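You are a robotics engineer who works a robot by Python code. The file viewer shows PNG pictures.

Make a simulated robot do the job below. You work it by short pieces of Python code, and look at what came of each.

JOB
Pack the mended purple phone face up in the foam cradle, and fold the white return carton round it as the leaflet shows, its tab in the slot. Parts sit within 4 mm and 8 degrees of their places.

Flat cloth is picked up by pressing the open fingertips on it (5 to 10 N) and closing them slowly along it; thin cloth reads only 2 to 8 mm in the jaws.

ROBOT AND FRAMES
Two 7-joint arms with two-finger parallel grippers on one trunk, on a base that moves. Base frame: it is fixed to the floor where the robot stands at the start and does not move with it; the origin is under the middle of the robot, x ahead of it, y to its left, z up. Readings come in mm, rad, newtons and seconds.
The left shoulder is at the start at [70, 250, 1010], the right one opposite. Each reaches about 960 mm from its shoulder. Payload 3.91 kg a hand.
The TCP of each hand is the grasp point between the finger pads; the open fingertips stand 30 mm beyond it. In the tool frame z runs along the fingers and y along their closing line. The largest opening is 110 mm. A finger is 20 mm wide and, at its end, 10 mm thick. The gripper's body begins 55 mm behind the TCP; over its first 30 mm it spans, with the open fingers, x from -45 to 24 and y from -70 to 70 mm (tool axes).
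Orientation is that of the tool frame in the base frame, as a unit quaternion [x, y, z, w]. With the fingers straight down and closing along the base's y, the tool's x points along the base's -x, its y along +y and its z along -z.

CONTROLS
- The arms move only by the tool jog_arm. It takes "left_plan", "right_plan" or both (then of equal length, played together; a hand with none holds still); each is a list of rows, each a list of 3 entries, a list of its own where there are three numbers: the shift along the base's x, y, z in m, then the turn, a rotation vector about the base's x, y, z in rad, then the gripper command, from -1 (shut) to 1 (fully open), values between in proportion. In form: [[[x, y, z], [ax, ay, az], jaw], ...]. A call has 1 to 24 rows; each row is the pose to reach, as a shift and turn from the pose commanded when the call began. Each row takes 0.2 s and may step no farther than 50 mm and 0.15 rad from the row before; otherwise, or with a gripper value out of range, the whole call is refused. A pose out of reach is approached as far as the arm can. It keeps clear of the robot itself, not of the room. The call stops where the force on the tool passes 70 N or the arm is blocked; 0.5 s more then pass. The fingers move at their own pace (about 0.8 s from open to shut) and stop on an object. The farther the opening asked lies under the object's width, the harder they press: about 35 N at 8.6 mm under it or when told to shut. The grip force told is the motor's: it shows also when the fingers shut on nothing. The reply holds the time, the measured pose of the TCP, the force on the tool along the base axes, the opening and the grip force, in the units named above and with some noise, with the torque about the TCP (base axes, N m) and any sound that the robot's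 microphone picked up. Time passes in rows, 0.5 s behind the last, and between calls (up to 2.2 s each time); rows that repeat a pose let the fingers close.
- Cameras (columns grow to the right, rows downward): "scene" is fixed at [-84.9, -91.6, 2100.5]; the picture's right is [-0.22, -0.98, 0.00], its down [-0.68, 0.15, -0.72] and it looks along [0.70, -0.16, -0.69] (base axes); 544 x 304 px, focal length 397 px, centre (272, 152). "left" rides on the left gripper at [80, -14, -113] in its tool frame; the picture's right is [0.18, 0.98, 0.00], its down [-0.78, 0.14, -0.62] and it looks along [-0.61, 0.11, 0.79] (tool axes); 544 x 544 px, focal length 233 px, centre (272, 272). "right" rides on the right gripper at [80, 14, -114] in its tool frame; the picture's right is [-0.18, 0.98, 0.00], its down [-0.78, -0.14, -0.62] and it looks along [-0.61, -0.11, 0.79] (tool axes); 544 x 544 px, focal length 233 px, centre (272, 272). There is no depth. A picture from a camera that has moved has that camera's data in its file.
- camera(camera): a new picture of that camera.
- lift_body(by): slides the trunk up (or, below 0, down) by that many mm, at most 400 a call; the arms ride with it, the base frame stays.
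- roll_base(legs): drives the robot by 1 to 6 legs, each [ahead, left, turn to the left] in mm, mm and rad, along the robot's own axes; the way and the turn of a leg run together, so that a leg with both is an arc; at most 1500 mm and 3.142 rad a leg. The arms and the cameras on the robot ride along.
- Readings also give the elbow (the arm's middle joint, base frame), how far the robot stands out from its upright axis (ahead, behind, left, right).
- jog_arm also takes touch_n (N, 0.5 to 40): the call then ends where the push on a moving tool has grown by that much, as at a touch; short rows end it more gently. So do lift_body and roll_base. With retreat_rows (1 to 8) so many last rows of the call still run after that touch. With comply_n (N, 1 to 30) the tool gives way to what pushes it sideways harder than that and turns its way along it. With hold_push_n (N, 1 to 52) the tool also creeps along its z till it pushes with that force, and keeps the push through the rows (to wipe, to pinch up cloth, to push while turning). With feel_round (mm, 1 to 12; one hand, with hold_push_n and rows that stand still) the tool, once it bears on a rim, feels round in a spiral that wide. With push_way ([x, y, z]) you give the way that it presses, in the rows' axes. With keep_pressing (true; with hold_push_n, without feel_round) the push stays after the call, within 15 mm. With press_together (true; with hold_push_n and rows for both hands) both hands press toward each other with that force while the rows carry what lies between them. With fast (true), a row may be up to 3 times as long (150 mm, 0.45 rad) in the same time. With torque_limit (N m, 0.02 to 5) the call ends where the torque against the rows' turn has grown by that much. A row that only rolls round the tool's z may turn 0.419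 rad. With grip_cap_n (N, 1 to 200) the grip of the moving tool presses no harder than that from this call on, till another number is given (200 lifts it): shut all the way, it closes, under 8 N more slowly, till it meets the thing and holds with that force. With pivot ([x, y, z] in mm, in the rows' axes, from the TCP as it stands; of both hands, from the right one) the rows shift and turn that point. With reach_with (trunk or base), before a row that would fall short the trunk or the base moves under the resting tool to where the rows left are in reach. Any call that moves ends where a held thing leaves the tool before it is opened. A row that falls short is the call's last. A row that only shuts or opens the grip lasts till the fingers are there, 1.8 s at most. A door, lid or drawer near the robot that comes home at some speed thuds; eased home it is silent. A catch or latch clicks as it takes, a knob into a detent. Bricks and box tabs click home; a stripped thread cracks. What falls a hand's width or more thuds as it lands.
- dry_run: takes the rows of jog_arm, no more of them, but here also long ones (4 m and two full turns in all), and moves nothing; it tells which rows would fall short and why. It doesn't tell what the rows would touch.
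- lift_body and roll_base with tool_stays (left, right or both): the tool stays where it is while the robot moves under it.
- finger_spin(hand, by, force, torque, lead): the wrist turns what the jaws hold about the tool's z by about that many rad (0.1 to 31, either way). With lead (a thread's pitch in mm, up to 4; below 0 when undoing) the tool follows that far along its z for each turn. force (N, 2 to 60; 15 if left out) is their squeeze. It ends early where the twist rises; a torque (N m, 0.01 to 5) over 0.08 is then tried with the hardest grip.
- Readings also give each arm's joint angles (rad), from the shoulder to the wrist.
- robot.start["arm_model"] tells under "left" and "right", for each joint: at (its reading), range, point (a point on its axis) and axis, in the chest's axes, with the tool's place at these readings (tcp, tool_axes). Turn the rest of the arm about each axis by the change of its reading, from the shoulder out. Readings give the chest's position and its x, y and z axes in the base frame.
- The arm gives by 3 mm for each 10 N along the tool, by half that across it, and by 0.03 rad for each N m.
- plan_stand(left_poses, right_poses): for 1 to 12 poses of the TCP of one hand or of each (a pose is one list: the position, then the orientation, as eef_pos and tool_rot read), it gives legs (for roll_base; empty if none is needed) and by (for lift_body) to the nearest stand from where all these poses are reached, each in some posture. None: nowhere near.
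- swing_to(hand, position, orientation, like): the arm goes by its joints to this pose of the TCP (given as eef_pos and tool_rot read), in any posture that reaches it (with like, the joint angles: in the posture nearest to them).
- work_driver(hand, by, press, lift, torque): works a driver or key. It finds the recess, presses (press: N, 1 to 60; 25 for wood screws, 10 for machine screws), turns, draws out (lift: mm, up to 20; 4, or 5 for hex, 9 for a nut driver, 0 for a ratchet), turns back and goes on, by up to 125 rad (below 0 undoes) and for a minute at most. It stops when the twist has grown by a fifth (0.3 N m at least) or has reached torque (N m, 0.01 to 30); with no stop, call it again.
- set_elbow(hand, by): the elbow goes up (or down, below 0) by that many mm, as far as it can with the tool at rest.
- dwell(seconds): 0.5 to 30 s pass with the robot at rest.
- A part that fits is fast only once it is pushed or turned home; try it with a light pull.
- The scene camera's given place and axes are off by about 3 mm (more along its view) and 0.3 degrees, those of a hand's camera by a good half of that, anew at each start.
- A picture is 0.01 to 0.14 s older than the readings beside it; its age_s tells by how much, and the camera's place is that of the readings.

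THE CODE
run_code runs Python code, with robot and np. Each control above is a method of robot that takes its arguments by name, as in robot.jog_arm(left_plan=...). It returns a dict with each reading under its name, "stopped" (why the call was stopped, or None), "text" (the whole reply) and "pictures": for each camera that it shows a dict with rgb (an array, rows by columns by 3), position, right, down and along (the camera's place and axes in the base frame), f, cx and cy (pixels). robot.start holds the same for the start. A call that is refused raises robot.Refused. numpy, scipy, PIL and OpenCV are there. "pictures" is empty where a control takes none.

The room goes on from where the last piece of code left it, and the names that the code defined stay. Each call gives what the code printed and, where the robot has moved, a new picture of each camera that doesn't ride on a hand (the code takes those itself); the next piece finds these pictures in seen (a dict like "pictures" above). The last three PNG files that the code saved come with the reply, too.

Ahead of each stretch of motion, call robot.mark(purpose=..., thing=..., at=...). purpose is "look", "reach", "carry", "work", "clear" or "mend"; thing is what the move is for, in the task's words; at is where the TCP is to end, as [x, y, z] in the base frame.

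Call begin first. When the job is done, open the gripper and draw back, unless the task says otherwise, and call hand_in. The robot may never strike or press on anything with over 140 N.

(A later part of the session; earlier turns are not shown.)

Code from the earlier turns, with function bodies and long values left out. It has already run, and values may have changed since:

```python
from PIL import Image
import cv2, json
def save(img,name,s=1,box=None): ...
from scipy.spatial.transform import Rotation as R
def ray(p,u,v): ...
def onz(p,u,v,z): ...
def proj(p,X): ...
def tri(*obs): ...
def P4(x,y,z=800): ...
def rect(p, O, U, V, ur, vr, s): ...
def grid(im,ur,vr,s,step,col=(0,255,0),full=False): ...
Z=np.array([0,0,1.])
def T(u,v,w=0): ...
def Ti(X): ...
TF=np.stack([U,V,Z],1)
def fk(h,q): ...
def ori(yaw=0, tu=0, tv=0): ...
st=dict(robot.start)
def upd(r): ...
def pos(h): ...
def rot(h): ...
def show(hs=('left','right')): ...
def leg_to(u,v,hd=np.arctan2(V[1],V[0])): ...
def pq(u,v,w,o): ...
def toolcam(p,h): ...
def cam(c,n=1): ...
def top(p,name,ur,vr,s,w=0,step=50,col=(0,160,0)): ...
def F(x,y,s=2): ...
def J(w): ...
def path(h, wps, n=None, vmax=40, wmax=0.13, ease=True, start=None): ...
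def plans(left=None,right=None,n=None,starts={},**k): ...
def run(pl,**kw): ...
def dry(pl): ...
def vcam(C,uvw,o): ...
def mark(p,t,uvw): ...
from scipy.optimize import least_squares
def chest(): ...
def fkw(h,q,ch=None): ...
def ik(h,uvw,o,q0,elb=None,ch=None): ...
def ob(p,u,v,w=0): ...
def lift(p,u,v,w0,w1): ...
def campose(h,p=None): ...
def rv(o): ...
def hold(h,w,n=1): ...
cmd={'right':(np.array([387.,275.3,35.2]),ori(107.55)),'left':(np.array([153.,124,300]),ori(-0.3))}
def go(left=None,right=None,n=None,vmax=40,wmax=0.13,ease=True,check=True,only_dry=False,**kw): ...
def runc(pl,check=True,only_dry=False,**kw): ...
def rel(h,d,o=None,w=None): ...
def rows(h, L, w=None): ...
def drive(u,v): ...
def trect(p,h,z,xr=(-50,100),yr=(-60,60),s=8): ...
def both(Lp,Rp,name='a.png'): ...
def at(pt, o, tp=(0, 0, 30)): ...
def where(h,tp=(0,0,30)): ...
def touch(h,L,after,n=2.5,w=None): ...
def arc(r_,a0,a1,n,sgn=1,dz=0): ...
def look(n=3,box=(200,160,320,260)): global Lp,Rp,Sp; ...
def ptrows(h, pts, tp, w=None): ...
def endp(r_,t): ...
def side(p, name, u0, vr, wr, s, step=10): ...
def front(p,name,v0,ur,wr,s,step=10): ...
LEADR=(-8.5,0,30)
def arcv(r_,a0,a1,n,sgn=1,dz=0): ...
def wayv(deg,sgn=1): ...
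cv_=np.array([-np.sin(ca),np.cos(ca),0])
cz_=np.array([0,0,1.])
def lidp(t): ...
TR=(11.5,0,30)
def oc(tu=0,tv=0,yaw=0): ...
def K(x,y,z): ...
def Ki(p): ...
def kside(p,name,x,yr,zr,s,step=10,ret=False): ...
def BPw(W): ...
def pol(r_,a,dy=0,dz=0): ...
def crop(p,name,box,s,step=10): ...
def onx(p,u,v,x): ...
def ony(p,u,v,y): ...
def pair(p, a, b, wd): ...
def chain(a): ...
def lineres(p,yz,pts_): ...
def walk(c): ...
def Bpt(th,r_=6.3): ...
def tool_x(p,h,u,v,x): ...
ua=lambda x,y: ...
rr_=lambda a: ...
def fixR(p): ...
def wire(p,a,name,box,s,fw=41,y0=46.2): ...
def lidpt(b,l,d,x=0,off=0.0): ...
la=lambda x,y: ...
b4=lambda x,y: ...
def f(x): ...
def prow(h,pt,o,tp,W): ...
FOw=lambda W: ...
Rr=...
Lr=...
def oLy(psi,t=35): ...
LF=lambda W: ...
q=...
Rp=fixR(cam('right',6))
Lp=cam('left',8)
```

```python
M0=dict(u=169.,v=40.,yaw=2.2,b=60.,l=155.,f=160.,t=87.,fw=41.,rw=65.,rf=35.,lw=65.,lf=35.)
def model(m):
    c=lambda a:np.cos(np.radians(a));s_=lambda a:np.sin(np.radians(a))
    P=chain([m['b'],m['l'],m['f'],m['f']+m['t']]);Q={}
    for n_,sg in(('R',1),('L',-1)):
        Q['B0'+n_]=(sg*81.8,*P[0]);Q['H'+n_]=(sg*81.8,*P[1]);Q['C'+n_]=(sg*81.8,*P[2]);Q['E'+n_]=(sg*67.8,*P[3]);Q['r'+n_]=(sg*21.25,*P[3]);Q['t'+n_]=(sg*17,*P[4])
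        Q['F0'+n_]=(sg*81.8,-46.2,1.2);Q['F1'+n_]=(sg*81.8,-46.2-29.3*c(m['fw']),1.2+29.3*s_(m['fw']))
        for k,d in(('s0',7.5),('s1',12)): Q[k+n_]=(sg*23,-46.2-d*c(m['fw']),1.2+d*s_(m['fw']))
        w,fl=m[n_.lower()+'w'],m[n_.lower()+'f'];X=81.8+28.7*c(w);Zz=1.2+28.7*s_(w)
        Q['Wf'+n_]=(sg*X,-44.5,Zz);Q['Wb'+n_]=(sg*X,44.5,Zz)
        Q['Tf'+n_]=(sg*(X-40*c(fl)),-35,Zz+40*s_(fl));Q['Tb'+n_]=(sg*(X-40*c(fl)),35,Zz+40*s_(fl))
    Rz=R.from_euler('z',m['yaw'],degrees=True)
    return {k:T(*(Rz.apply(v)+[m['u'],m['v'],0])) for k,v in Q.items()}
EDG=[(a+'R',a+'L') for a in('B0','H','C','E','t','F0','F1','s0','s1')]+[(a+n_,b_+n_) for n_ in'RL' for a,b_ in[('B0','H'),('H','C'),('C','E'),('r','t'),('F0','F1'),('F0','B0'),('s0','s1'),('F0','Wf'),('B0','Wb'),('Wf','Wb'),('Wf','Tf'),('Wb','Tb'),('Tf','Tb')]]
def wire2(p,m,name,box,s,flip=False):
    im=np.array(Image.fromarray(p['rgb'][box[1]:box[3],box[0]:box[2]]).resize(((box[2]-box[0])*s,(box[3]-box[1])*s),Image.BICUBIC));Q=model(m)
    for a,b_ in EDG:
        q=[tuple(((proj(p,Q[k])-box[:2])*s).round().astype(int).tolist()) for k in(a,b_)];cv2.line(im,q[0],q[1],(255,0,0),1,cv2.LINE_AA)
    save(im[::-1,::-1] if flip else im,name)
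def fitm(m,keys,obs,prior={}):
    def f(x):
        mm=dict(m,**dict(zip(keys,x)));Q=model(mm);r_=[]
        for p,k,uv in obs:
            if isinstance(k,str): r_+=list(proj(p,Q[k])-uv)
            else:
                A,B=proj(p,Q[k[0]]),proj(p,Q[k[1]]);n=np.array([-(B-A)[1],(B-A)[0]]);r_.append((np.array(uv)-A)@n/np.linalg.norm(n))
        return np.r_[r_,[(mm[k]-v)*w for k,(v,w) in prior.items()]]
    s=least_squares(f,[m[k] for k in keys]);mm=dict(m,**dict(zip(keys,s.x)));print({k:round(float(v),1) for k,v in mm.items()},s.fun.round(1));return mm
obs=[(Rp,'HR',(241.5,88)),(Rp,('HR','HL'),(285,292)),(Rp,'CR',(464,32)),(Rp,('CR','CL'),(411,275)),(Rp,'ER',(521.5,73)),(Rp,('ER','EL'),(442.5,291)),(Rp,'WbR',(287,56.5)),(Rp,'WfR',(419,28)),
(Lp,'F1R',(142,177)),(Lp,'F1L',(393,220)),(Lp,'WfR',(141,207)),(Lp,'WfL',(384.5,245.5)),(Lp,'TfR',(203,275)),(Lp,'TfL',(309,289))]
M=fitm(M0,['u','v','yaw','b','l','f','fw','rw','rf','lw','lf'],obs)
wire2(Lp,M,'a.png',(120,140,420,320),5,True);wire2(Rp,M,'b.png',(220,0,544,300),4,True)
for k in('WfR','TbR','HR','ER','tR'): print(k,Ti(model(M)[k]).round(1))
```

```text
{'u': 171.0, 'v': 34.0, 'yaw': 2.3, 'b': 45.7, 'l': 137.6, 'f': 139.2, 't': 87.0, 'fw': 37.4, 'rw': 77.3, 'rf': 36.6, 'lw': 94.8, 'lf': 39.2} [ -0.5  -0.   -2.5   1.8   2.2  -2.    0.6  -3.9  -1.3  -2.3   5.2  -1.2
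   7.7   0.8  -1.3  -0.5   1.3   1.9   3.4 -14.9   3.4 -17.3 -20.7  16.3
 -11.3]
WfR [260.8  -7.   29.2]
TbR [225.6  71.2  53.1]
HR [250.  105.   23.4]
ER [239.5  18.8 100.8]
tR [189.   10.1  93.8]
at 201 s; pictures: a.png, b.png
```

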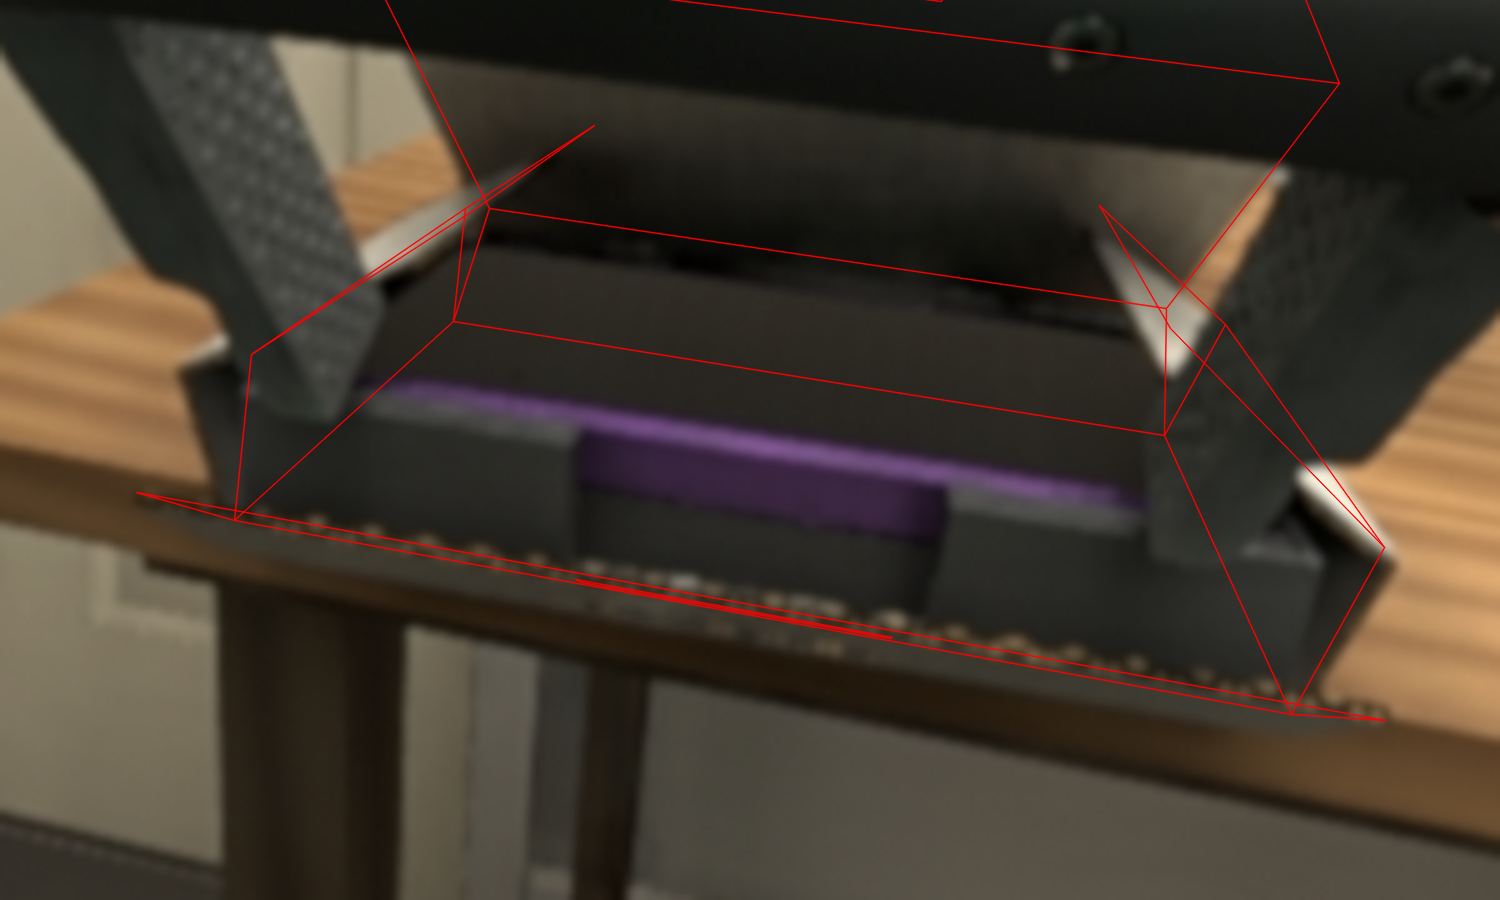

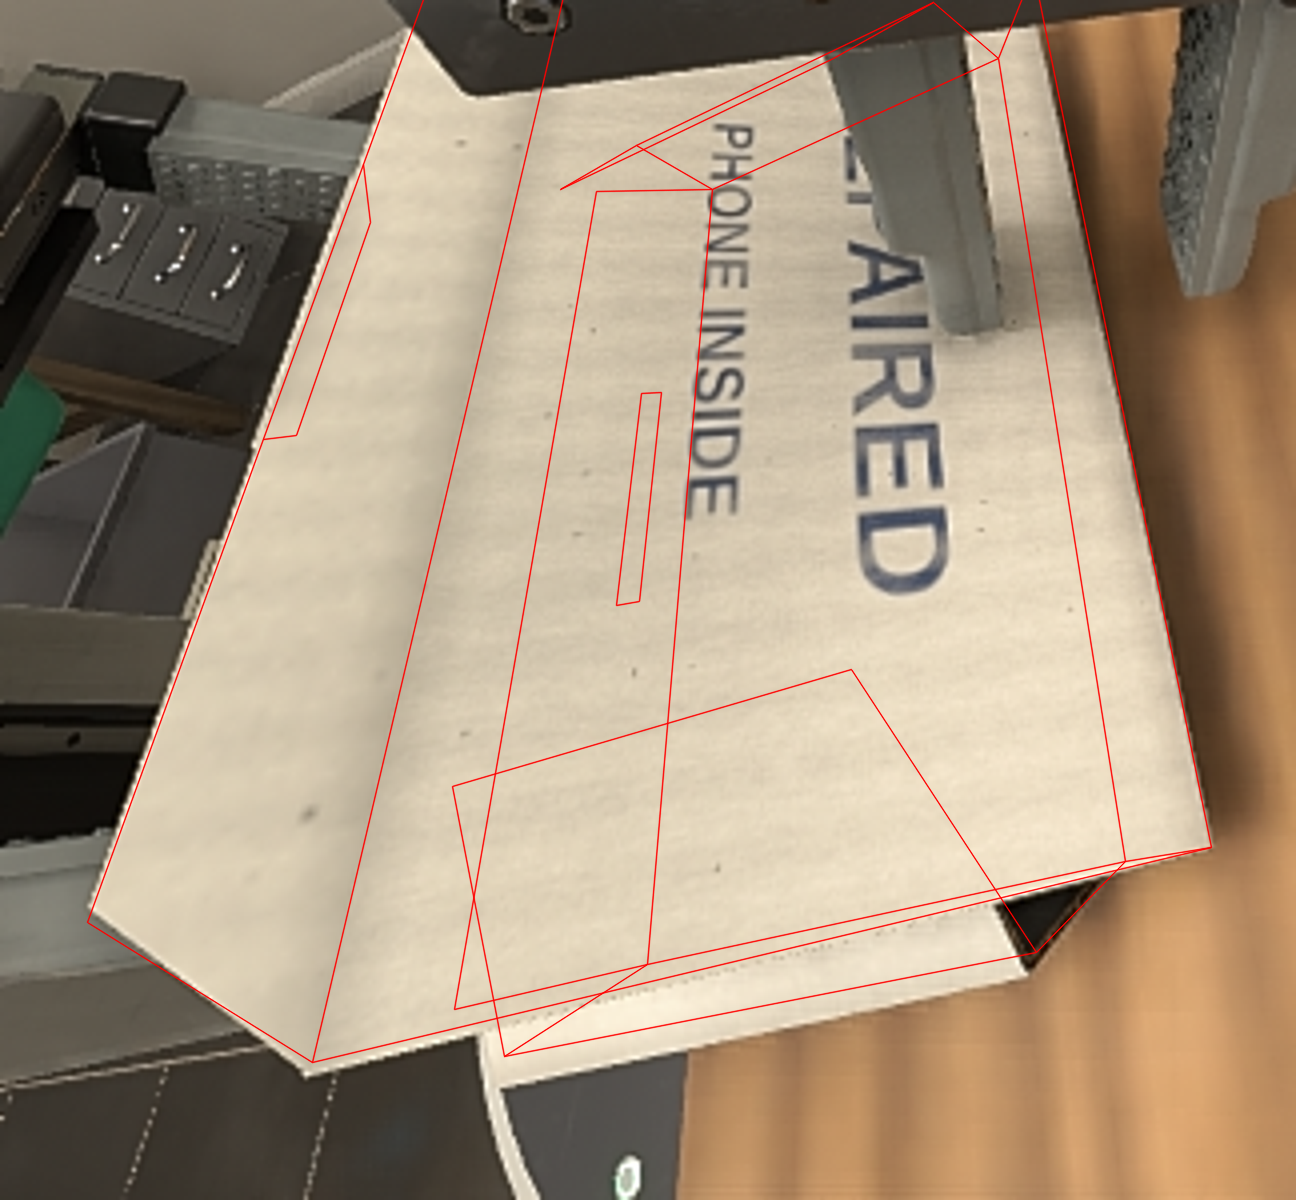

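```python
obs2=obs[:-2]+[(Lp,('TfR','TbR'),(203,275)),(Lp,('TfL','TbL'),(309,289)),(Lp,('F0R','F0L'),(162,173.5)),(Lp,('F0R','F0L'),(370,209))]
M=fitm(M0,['u','v','yaw','b','l','f','fw','rw','lw'],obs[:-2]+obs2[-2:])
M=fitm(M,['rf','lf'],[(Lp,'TfR',(203,275)),(Lp,'TfL',(309,289))])
wire2(Lp,M,'a.png',(120,140,420,320),5,True);wire2(Rp,M,'b.png',(220,0,544,300),4,True)
for k in('WfR','TbR','HR','ER','tR'): print(k,Ti(model(M)[k]).round(1))
print(where('right',FOw(30)))
Sp=cam('scene',8);wire2(Sp,M,'c.png',(245,180,310,255),14)
```

```text
{'u': 171.5, 'v': 30.4, 'yaw': 3.1, 'b': 38.7, 'l': 118.5, 'f': 157.7, 't': 87.0, 'fw': 41.8, 'rw': 73.7, 'rf': 35.0, 'lw': 73.8, 'lf': 35.0} [-2.2  2.3 -1.4  1.7 -0.8 -0.8 -0.2  1.4  0.7  0.8  0.8  1.9  0.8 -3.
 -0.2  0.9  0.9 -3.3  0.4  0.2  1.7 -1.5 -2.5]
{'u': 171.5, 'v': 30.4, 'yaw': 3.1, 'b': 38.7, 'l': 118.5, 'f': 157.7, 't': 87.0, 'fw': 41.8, 'rw': 73.7, 'rf': 35.4, 'lw': 73.8, 'lf': 33.9} [-20.7 -24.   27.9 -16.5]
WfR [263.6  -9.1  28.7]
TbR [226.7  68.5  51.9]
HR [249.3 105.2  20.6]
ER [238.9  39.7 111.3]
tR [188.4  32.8 102.6]
[169.194  81.279  41.425]
at 201 s; pictures: a.png, b.png, c.png
```

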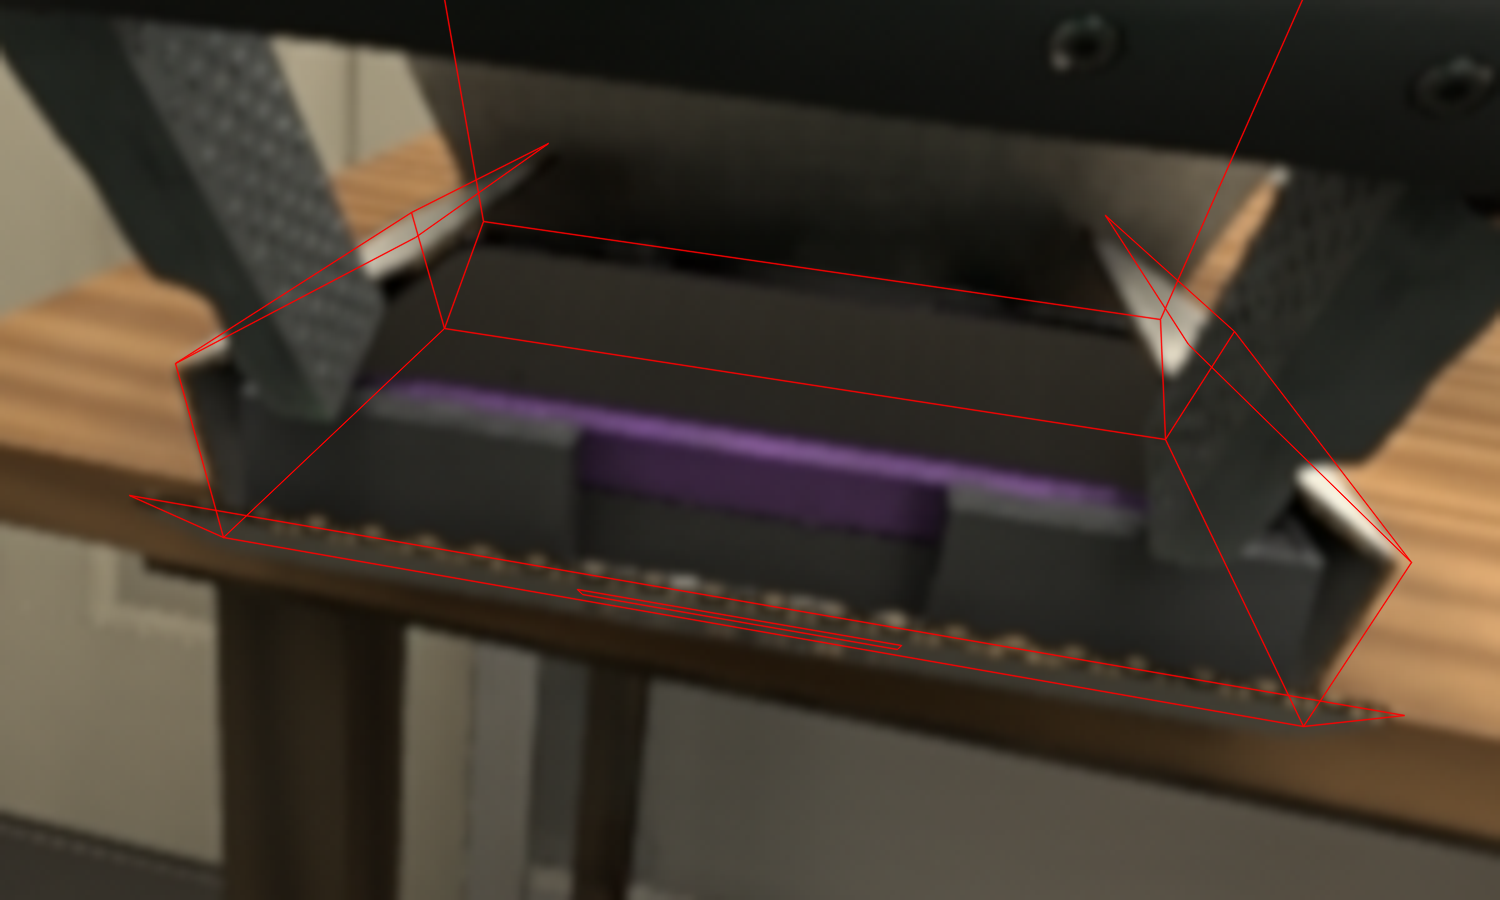

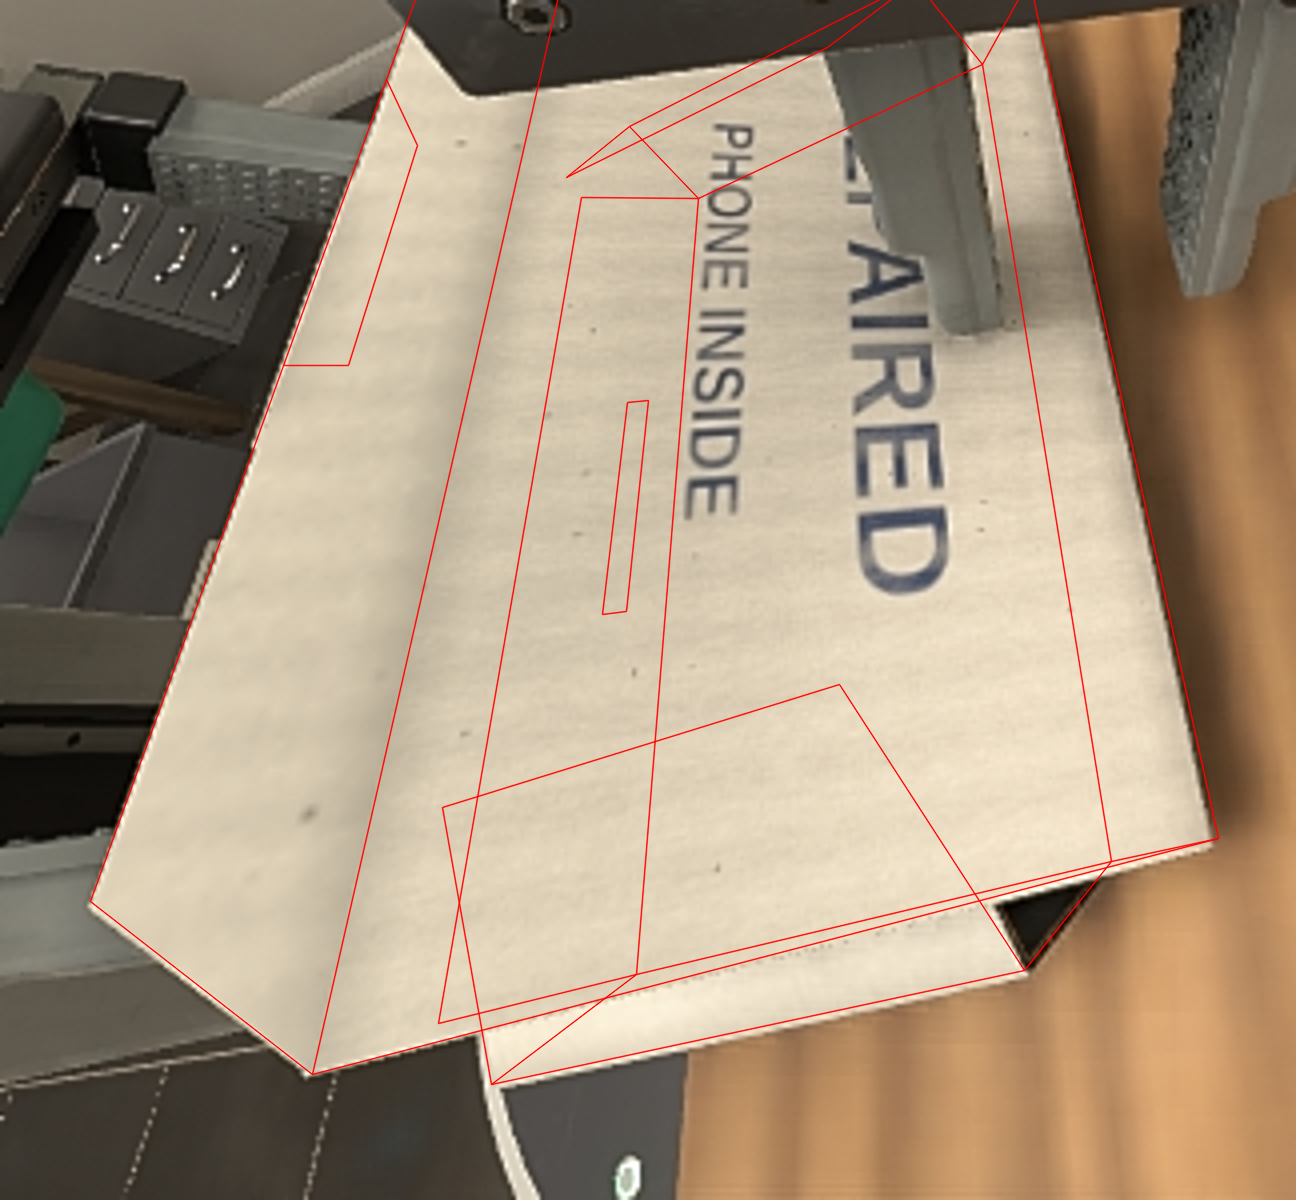

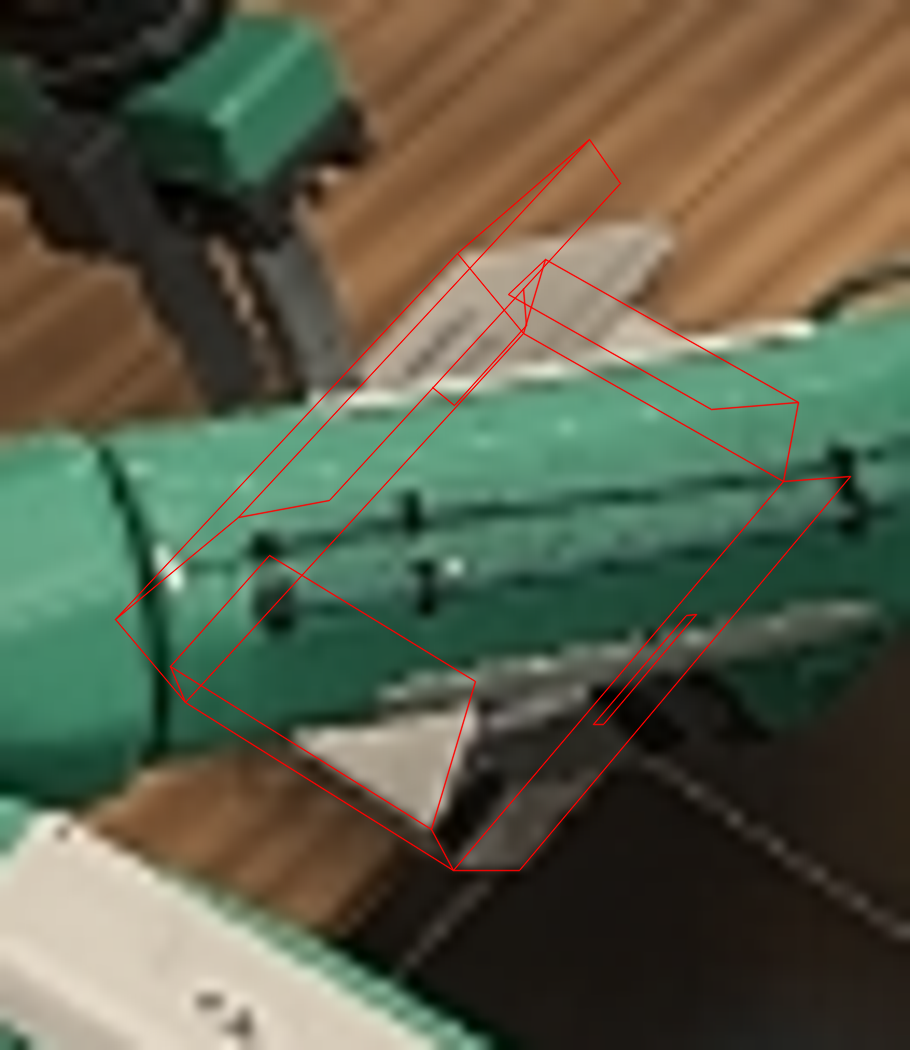

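```python
print(Ki(where('left',LEADR)).round(1))
Lr=[prow('left',K(0,y,z),oc(t),LEADR,110) for y,z,t in[(-84,41,35.5),(-98,38,37),(-110,29,38.5),(-112,20,40),(-105,18,40),(-95,18,40),(-85,18,40),(-75,18,40),(-66,18,40),(-62,18,40)]]
Rr=[prow('right',K(0,y,z),oc(tu,0,90),FOw(W),W) for y,z,tu,W in[(15.7,41,-25.7,30),(16,41,-27,30),(16.3,41,-28.5,33),(16.5,41,-30,33)]+[(16.5,41,-30,33)]*6]
mark('mend','white return carton',at(K(0,-62,18),oc(40),LEADR))
r=runc({'left':Lr,'right':Rr})
print(Ki(where('right',FOw(33))).round(1),Ki(where('right',BPw(33))).round(1),Ki(where('left',LEADR)).round(1))
look()
```

```text
[ -1.5 -75.7  40.8]
["left joints allow a turn about the tool's z of: [4.712, -1.047]", "right joints allow a turn about the tool's z of: [3.84, -2.618]"]
t 203.3 stopped: None
left uvw [173.1 -26.6  35.6] rot [39.6  0.5  2.3] F [-0.  -7.6 -2.4] M [-0.12 -0.04  0.1 ] w 108.4 g 0.6 
   q [1.861, 0.201, -1.852, 2.379, 1.056, -1.642, 2.262] elb [-127.   19.  310.]
right uvw [166.6 120.   55.5] rot [-24.1  23.3  89.7] F [1.  5.7 4.6] M [-0.02 -0.01  0.02] w 32.5 g 0.1 
   q [1.616, 0.178, -1.59, 1.297, 2.084, -1.812, -0.438] elb [485.  31. 223.]
base [ 181. -436.] 37.3 chest z 1002.4
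left meas-cmd [ 0.8 -3.2  0.1]
right meas-cmd [1.1 1.2 1.8]
[ 1.1 17.7 42.8] [ 1.2 54.9 21.3] [  0.7 -65.4  17.9]
at 203 s; pictures: scene, a.png, c.png
```

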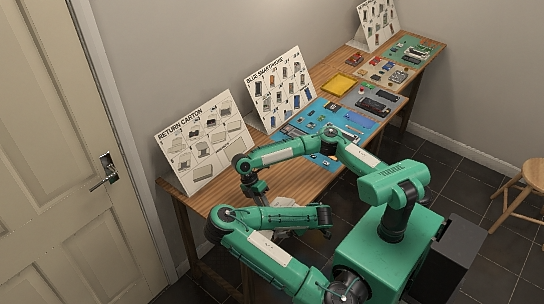

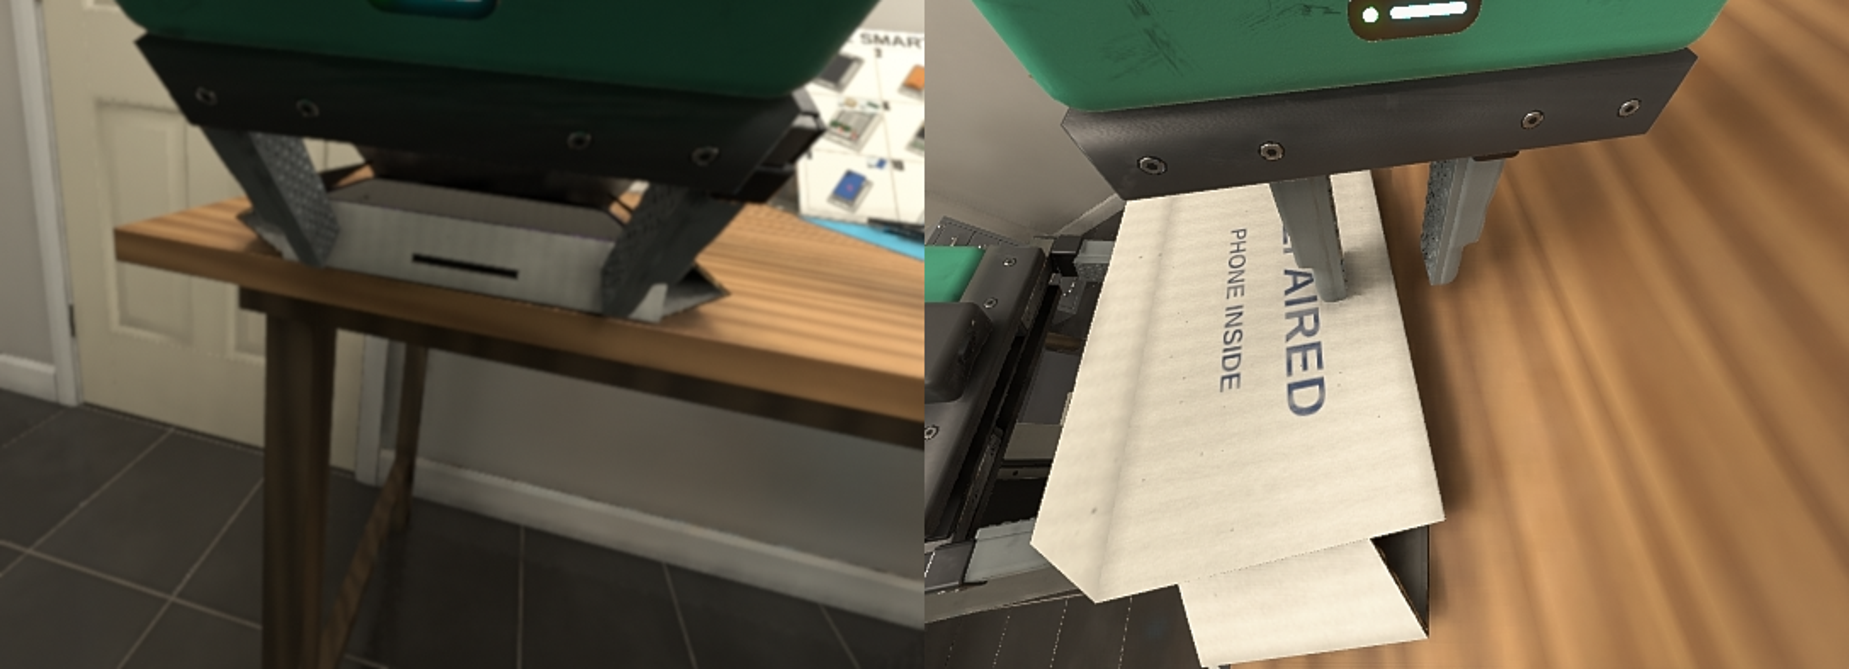

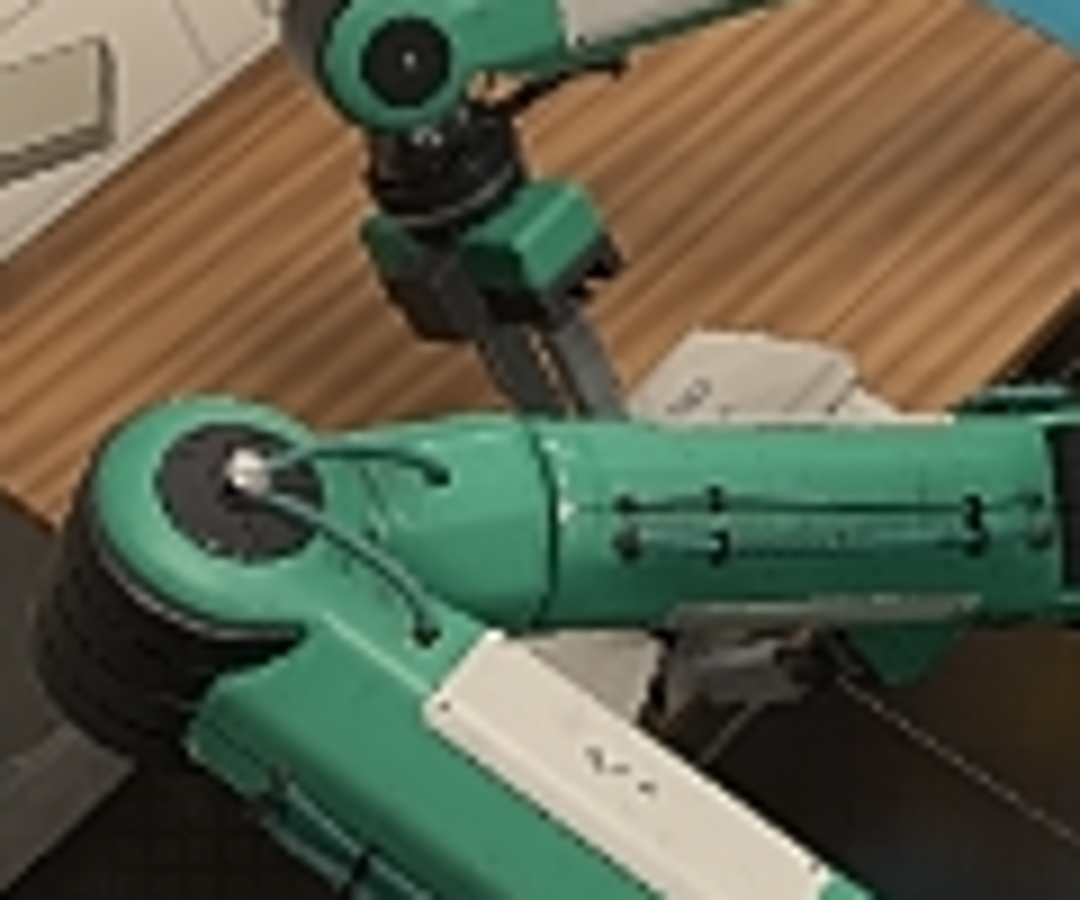

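```python
Lp=cam('left',8);crop(Lp,'a.png',(100,170,420,330),5,10)
Rp=fixR(cam('right',6));crop(Rp,'b.png',(220,0,544,300),4,20)
Sp=cam('scene',8);crop(Sp,'c.png',(245,180,320,255),14,5)
```

```text
at 203 s; pictures: a.png, b.png, c.png
```

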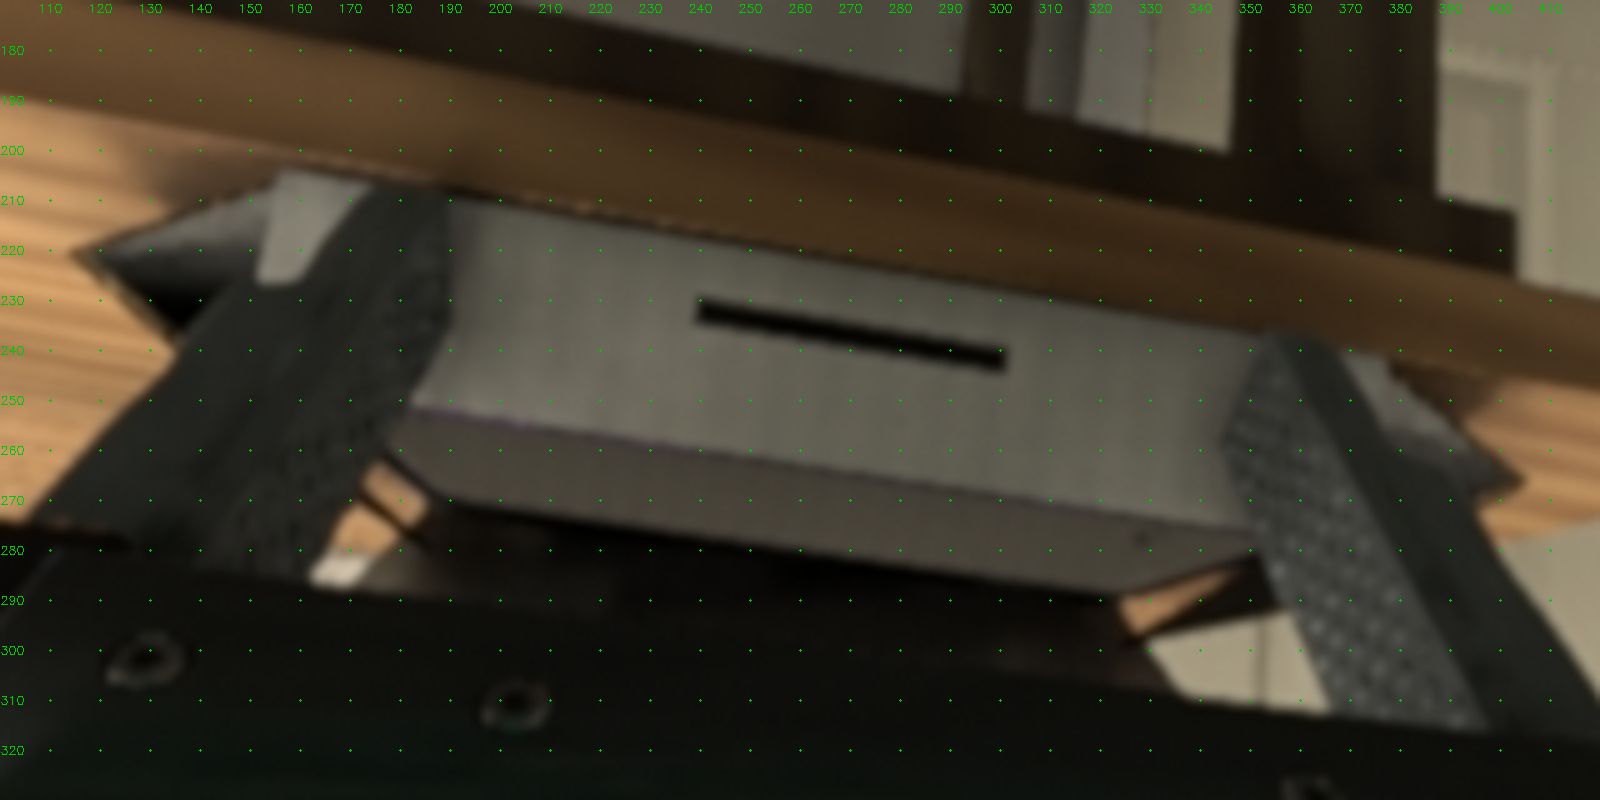

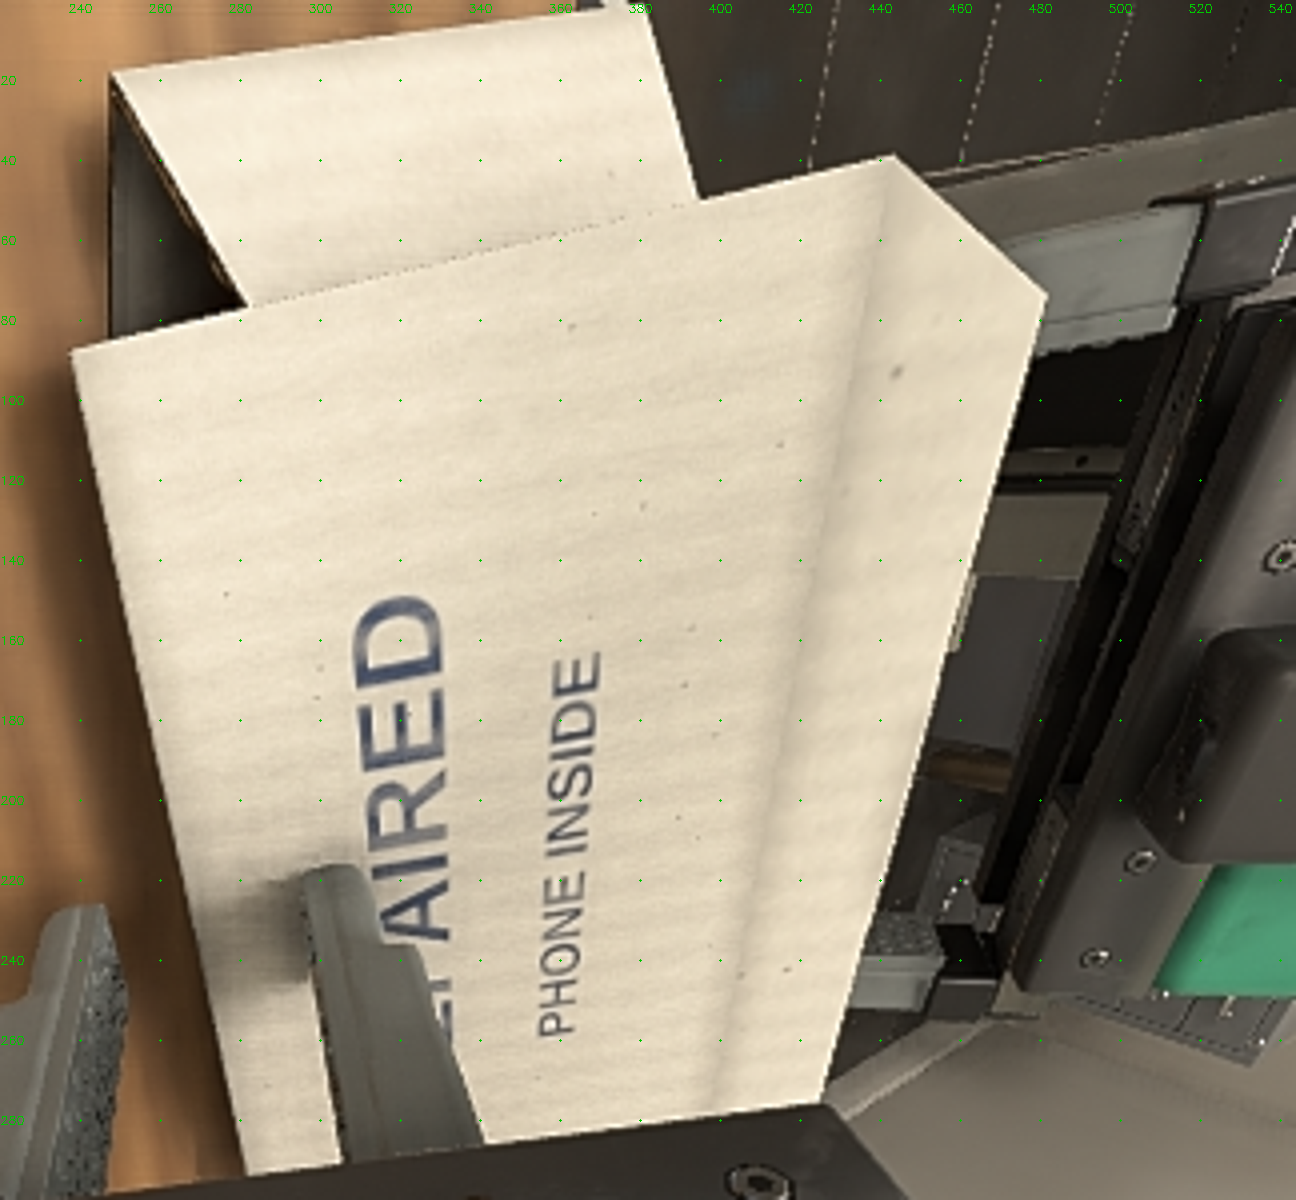

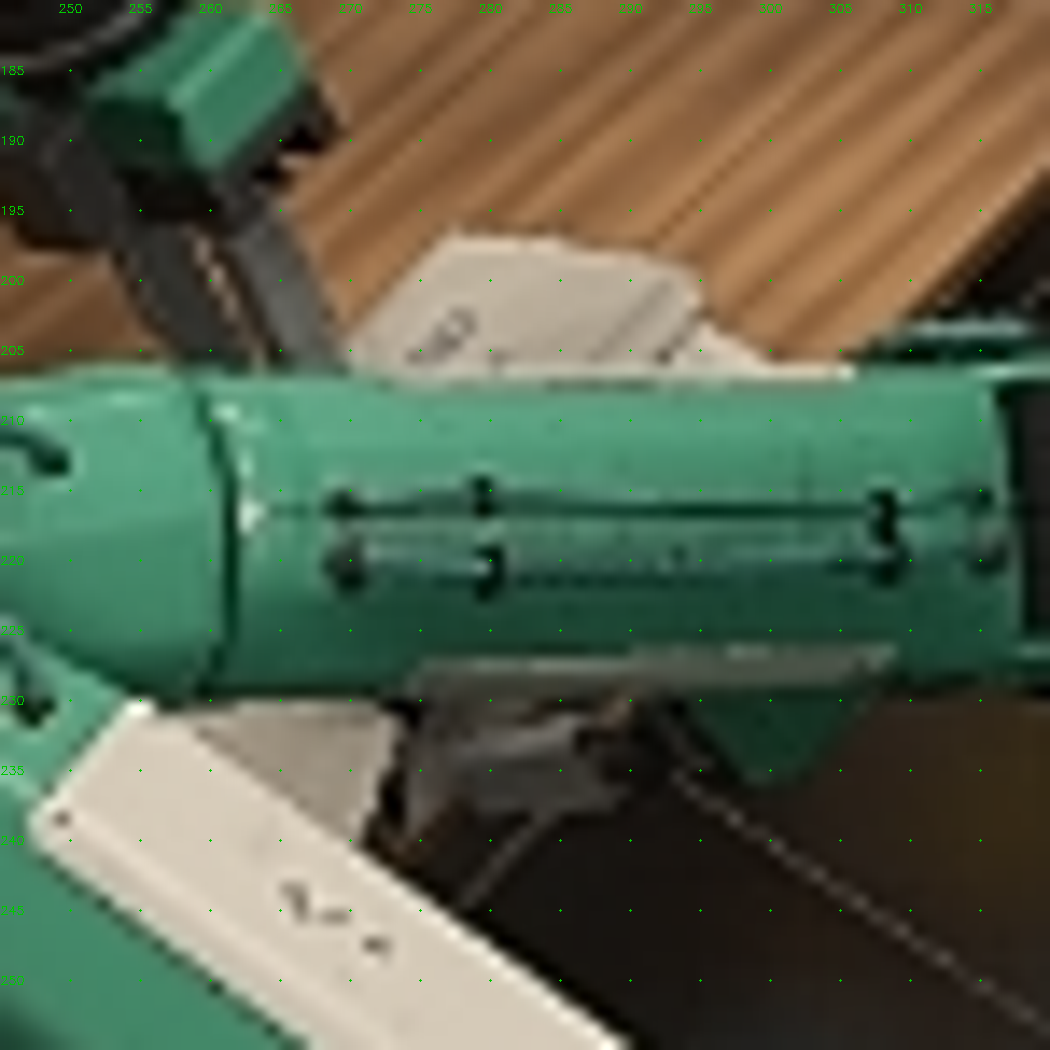

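```python
obs=[(Rp,'HR',(238,88)),(Rp,('HR','HL'),(281.5,292)),(Rp,'CR',(443,39)),(Rp,('CR','CL'),(397,277)),(Rp,'ER',(481.5,74)),(Rp,('ER','EL'),(425,275)),(Rp,'WbR',(247.5,18.5)),(Rp,('WbR','TbR'),(281.5,76)),(Rp,('WfR','TfR'),(395,50)),
(Lp,'F0R',(156,204.5)),(Lp,'F0L',(376.5,242)),(Lp,('F1R','F1L'),(183,251)),(Lp,('F1R','F1L'),(348,276)),(Lp,'WfR',(114.5,221)),(Lp,'WfL',(404.5,266)),(Lp,('WfR','TfR'),(184,278)),(Sp,'ER',(295,202)),(Sp,'CR',(292.5,199)),(Sp,'HR',(277,196.5))]
M=fitm(dict(M0,v=46,b=55,l=145,f=150,fw=90,rw=30,lw=30),['u','v','yaw','b','l','f','fw','rw','lw','rf'],obs);M['lf']=M['rf']
wire2(Lp,M,'a.png',(100,170,420,330),5,True);wire2(Rp,M,'b.png',(220,0,544,300),4,True)
for k in('WfR','TbR','HR','ER','tR'): print(k,Ki(Ti(model(M)[k])).round(1))
for uv in[(270,223),(270,234.3),(270,239.7),(270,264.3)]: print(ony(Lp,*uv,-65.4).round(1))
```

```text
{'u': 170.6, 'v': 44.9, 'yaw': 1.9, 'b': 58.0, 'l': 149.9, 'f': 154.0, 't': 87.0, 'fw': 88.3, 'rw': 32.4, 'rf': 32.4, 'lw': 28.2, 'lf': 35.0} [-0.1 -0.1 -0.7  0.3  1.6  0.2  0.2 -3.3 -1.1  2.2  2.   2.6 -5.8 -0.2
  0.9 -0.4  1.7  0.2 -0.2 -0.7 -0.2  0.1  0.1 -1.6  0.3 -0.7  0.8 -0.7
 -0.1 -0.2]
WfR [106.6 -64.7  16.6]
TbR [73.3 15.  38. ]
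HR [83.  42.6 27.5]
ER [ 68.4 -58.   84. ]
tR [ 17.5 -62.4  75.6]
[  2.3 -65.4  -0.7]
[  1.2 -65.4   8. ]
[  0.7 -65.4  12.1]
[ -1.5 -65.4  30.2]
at 203 s; pictures: a.png, b.png
```

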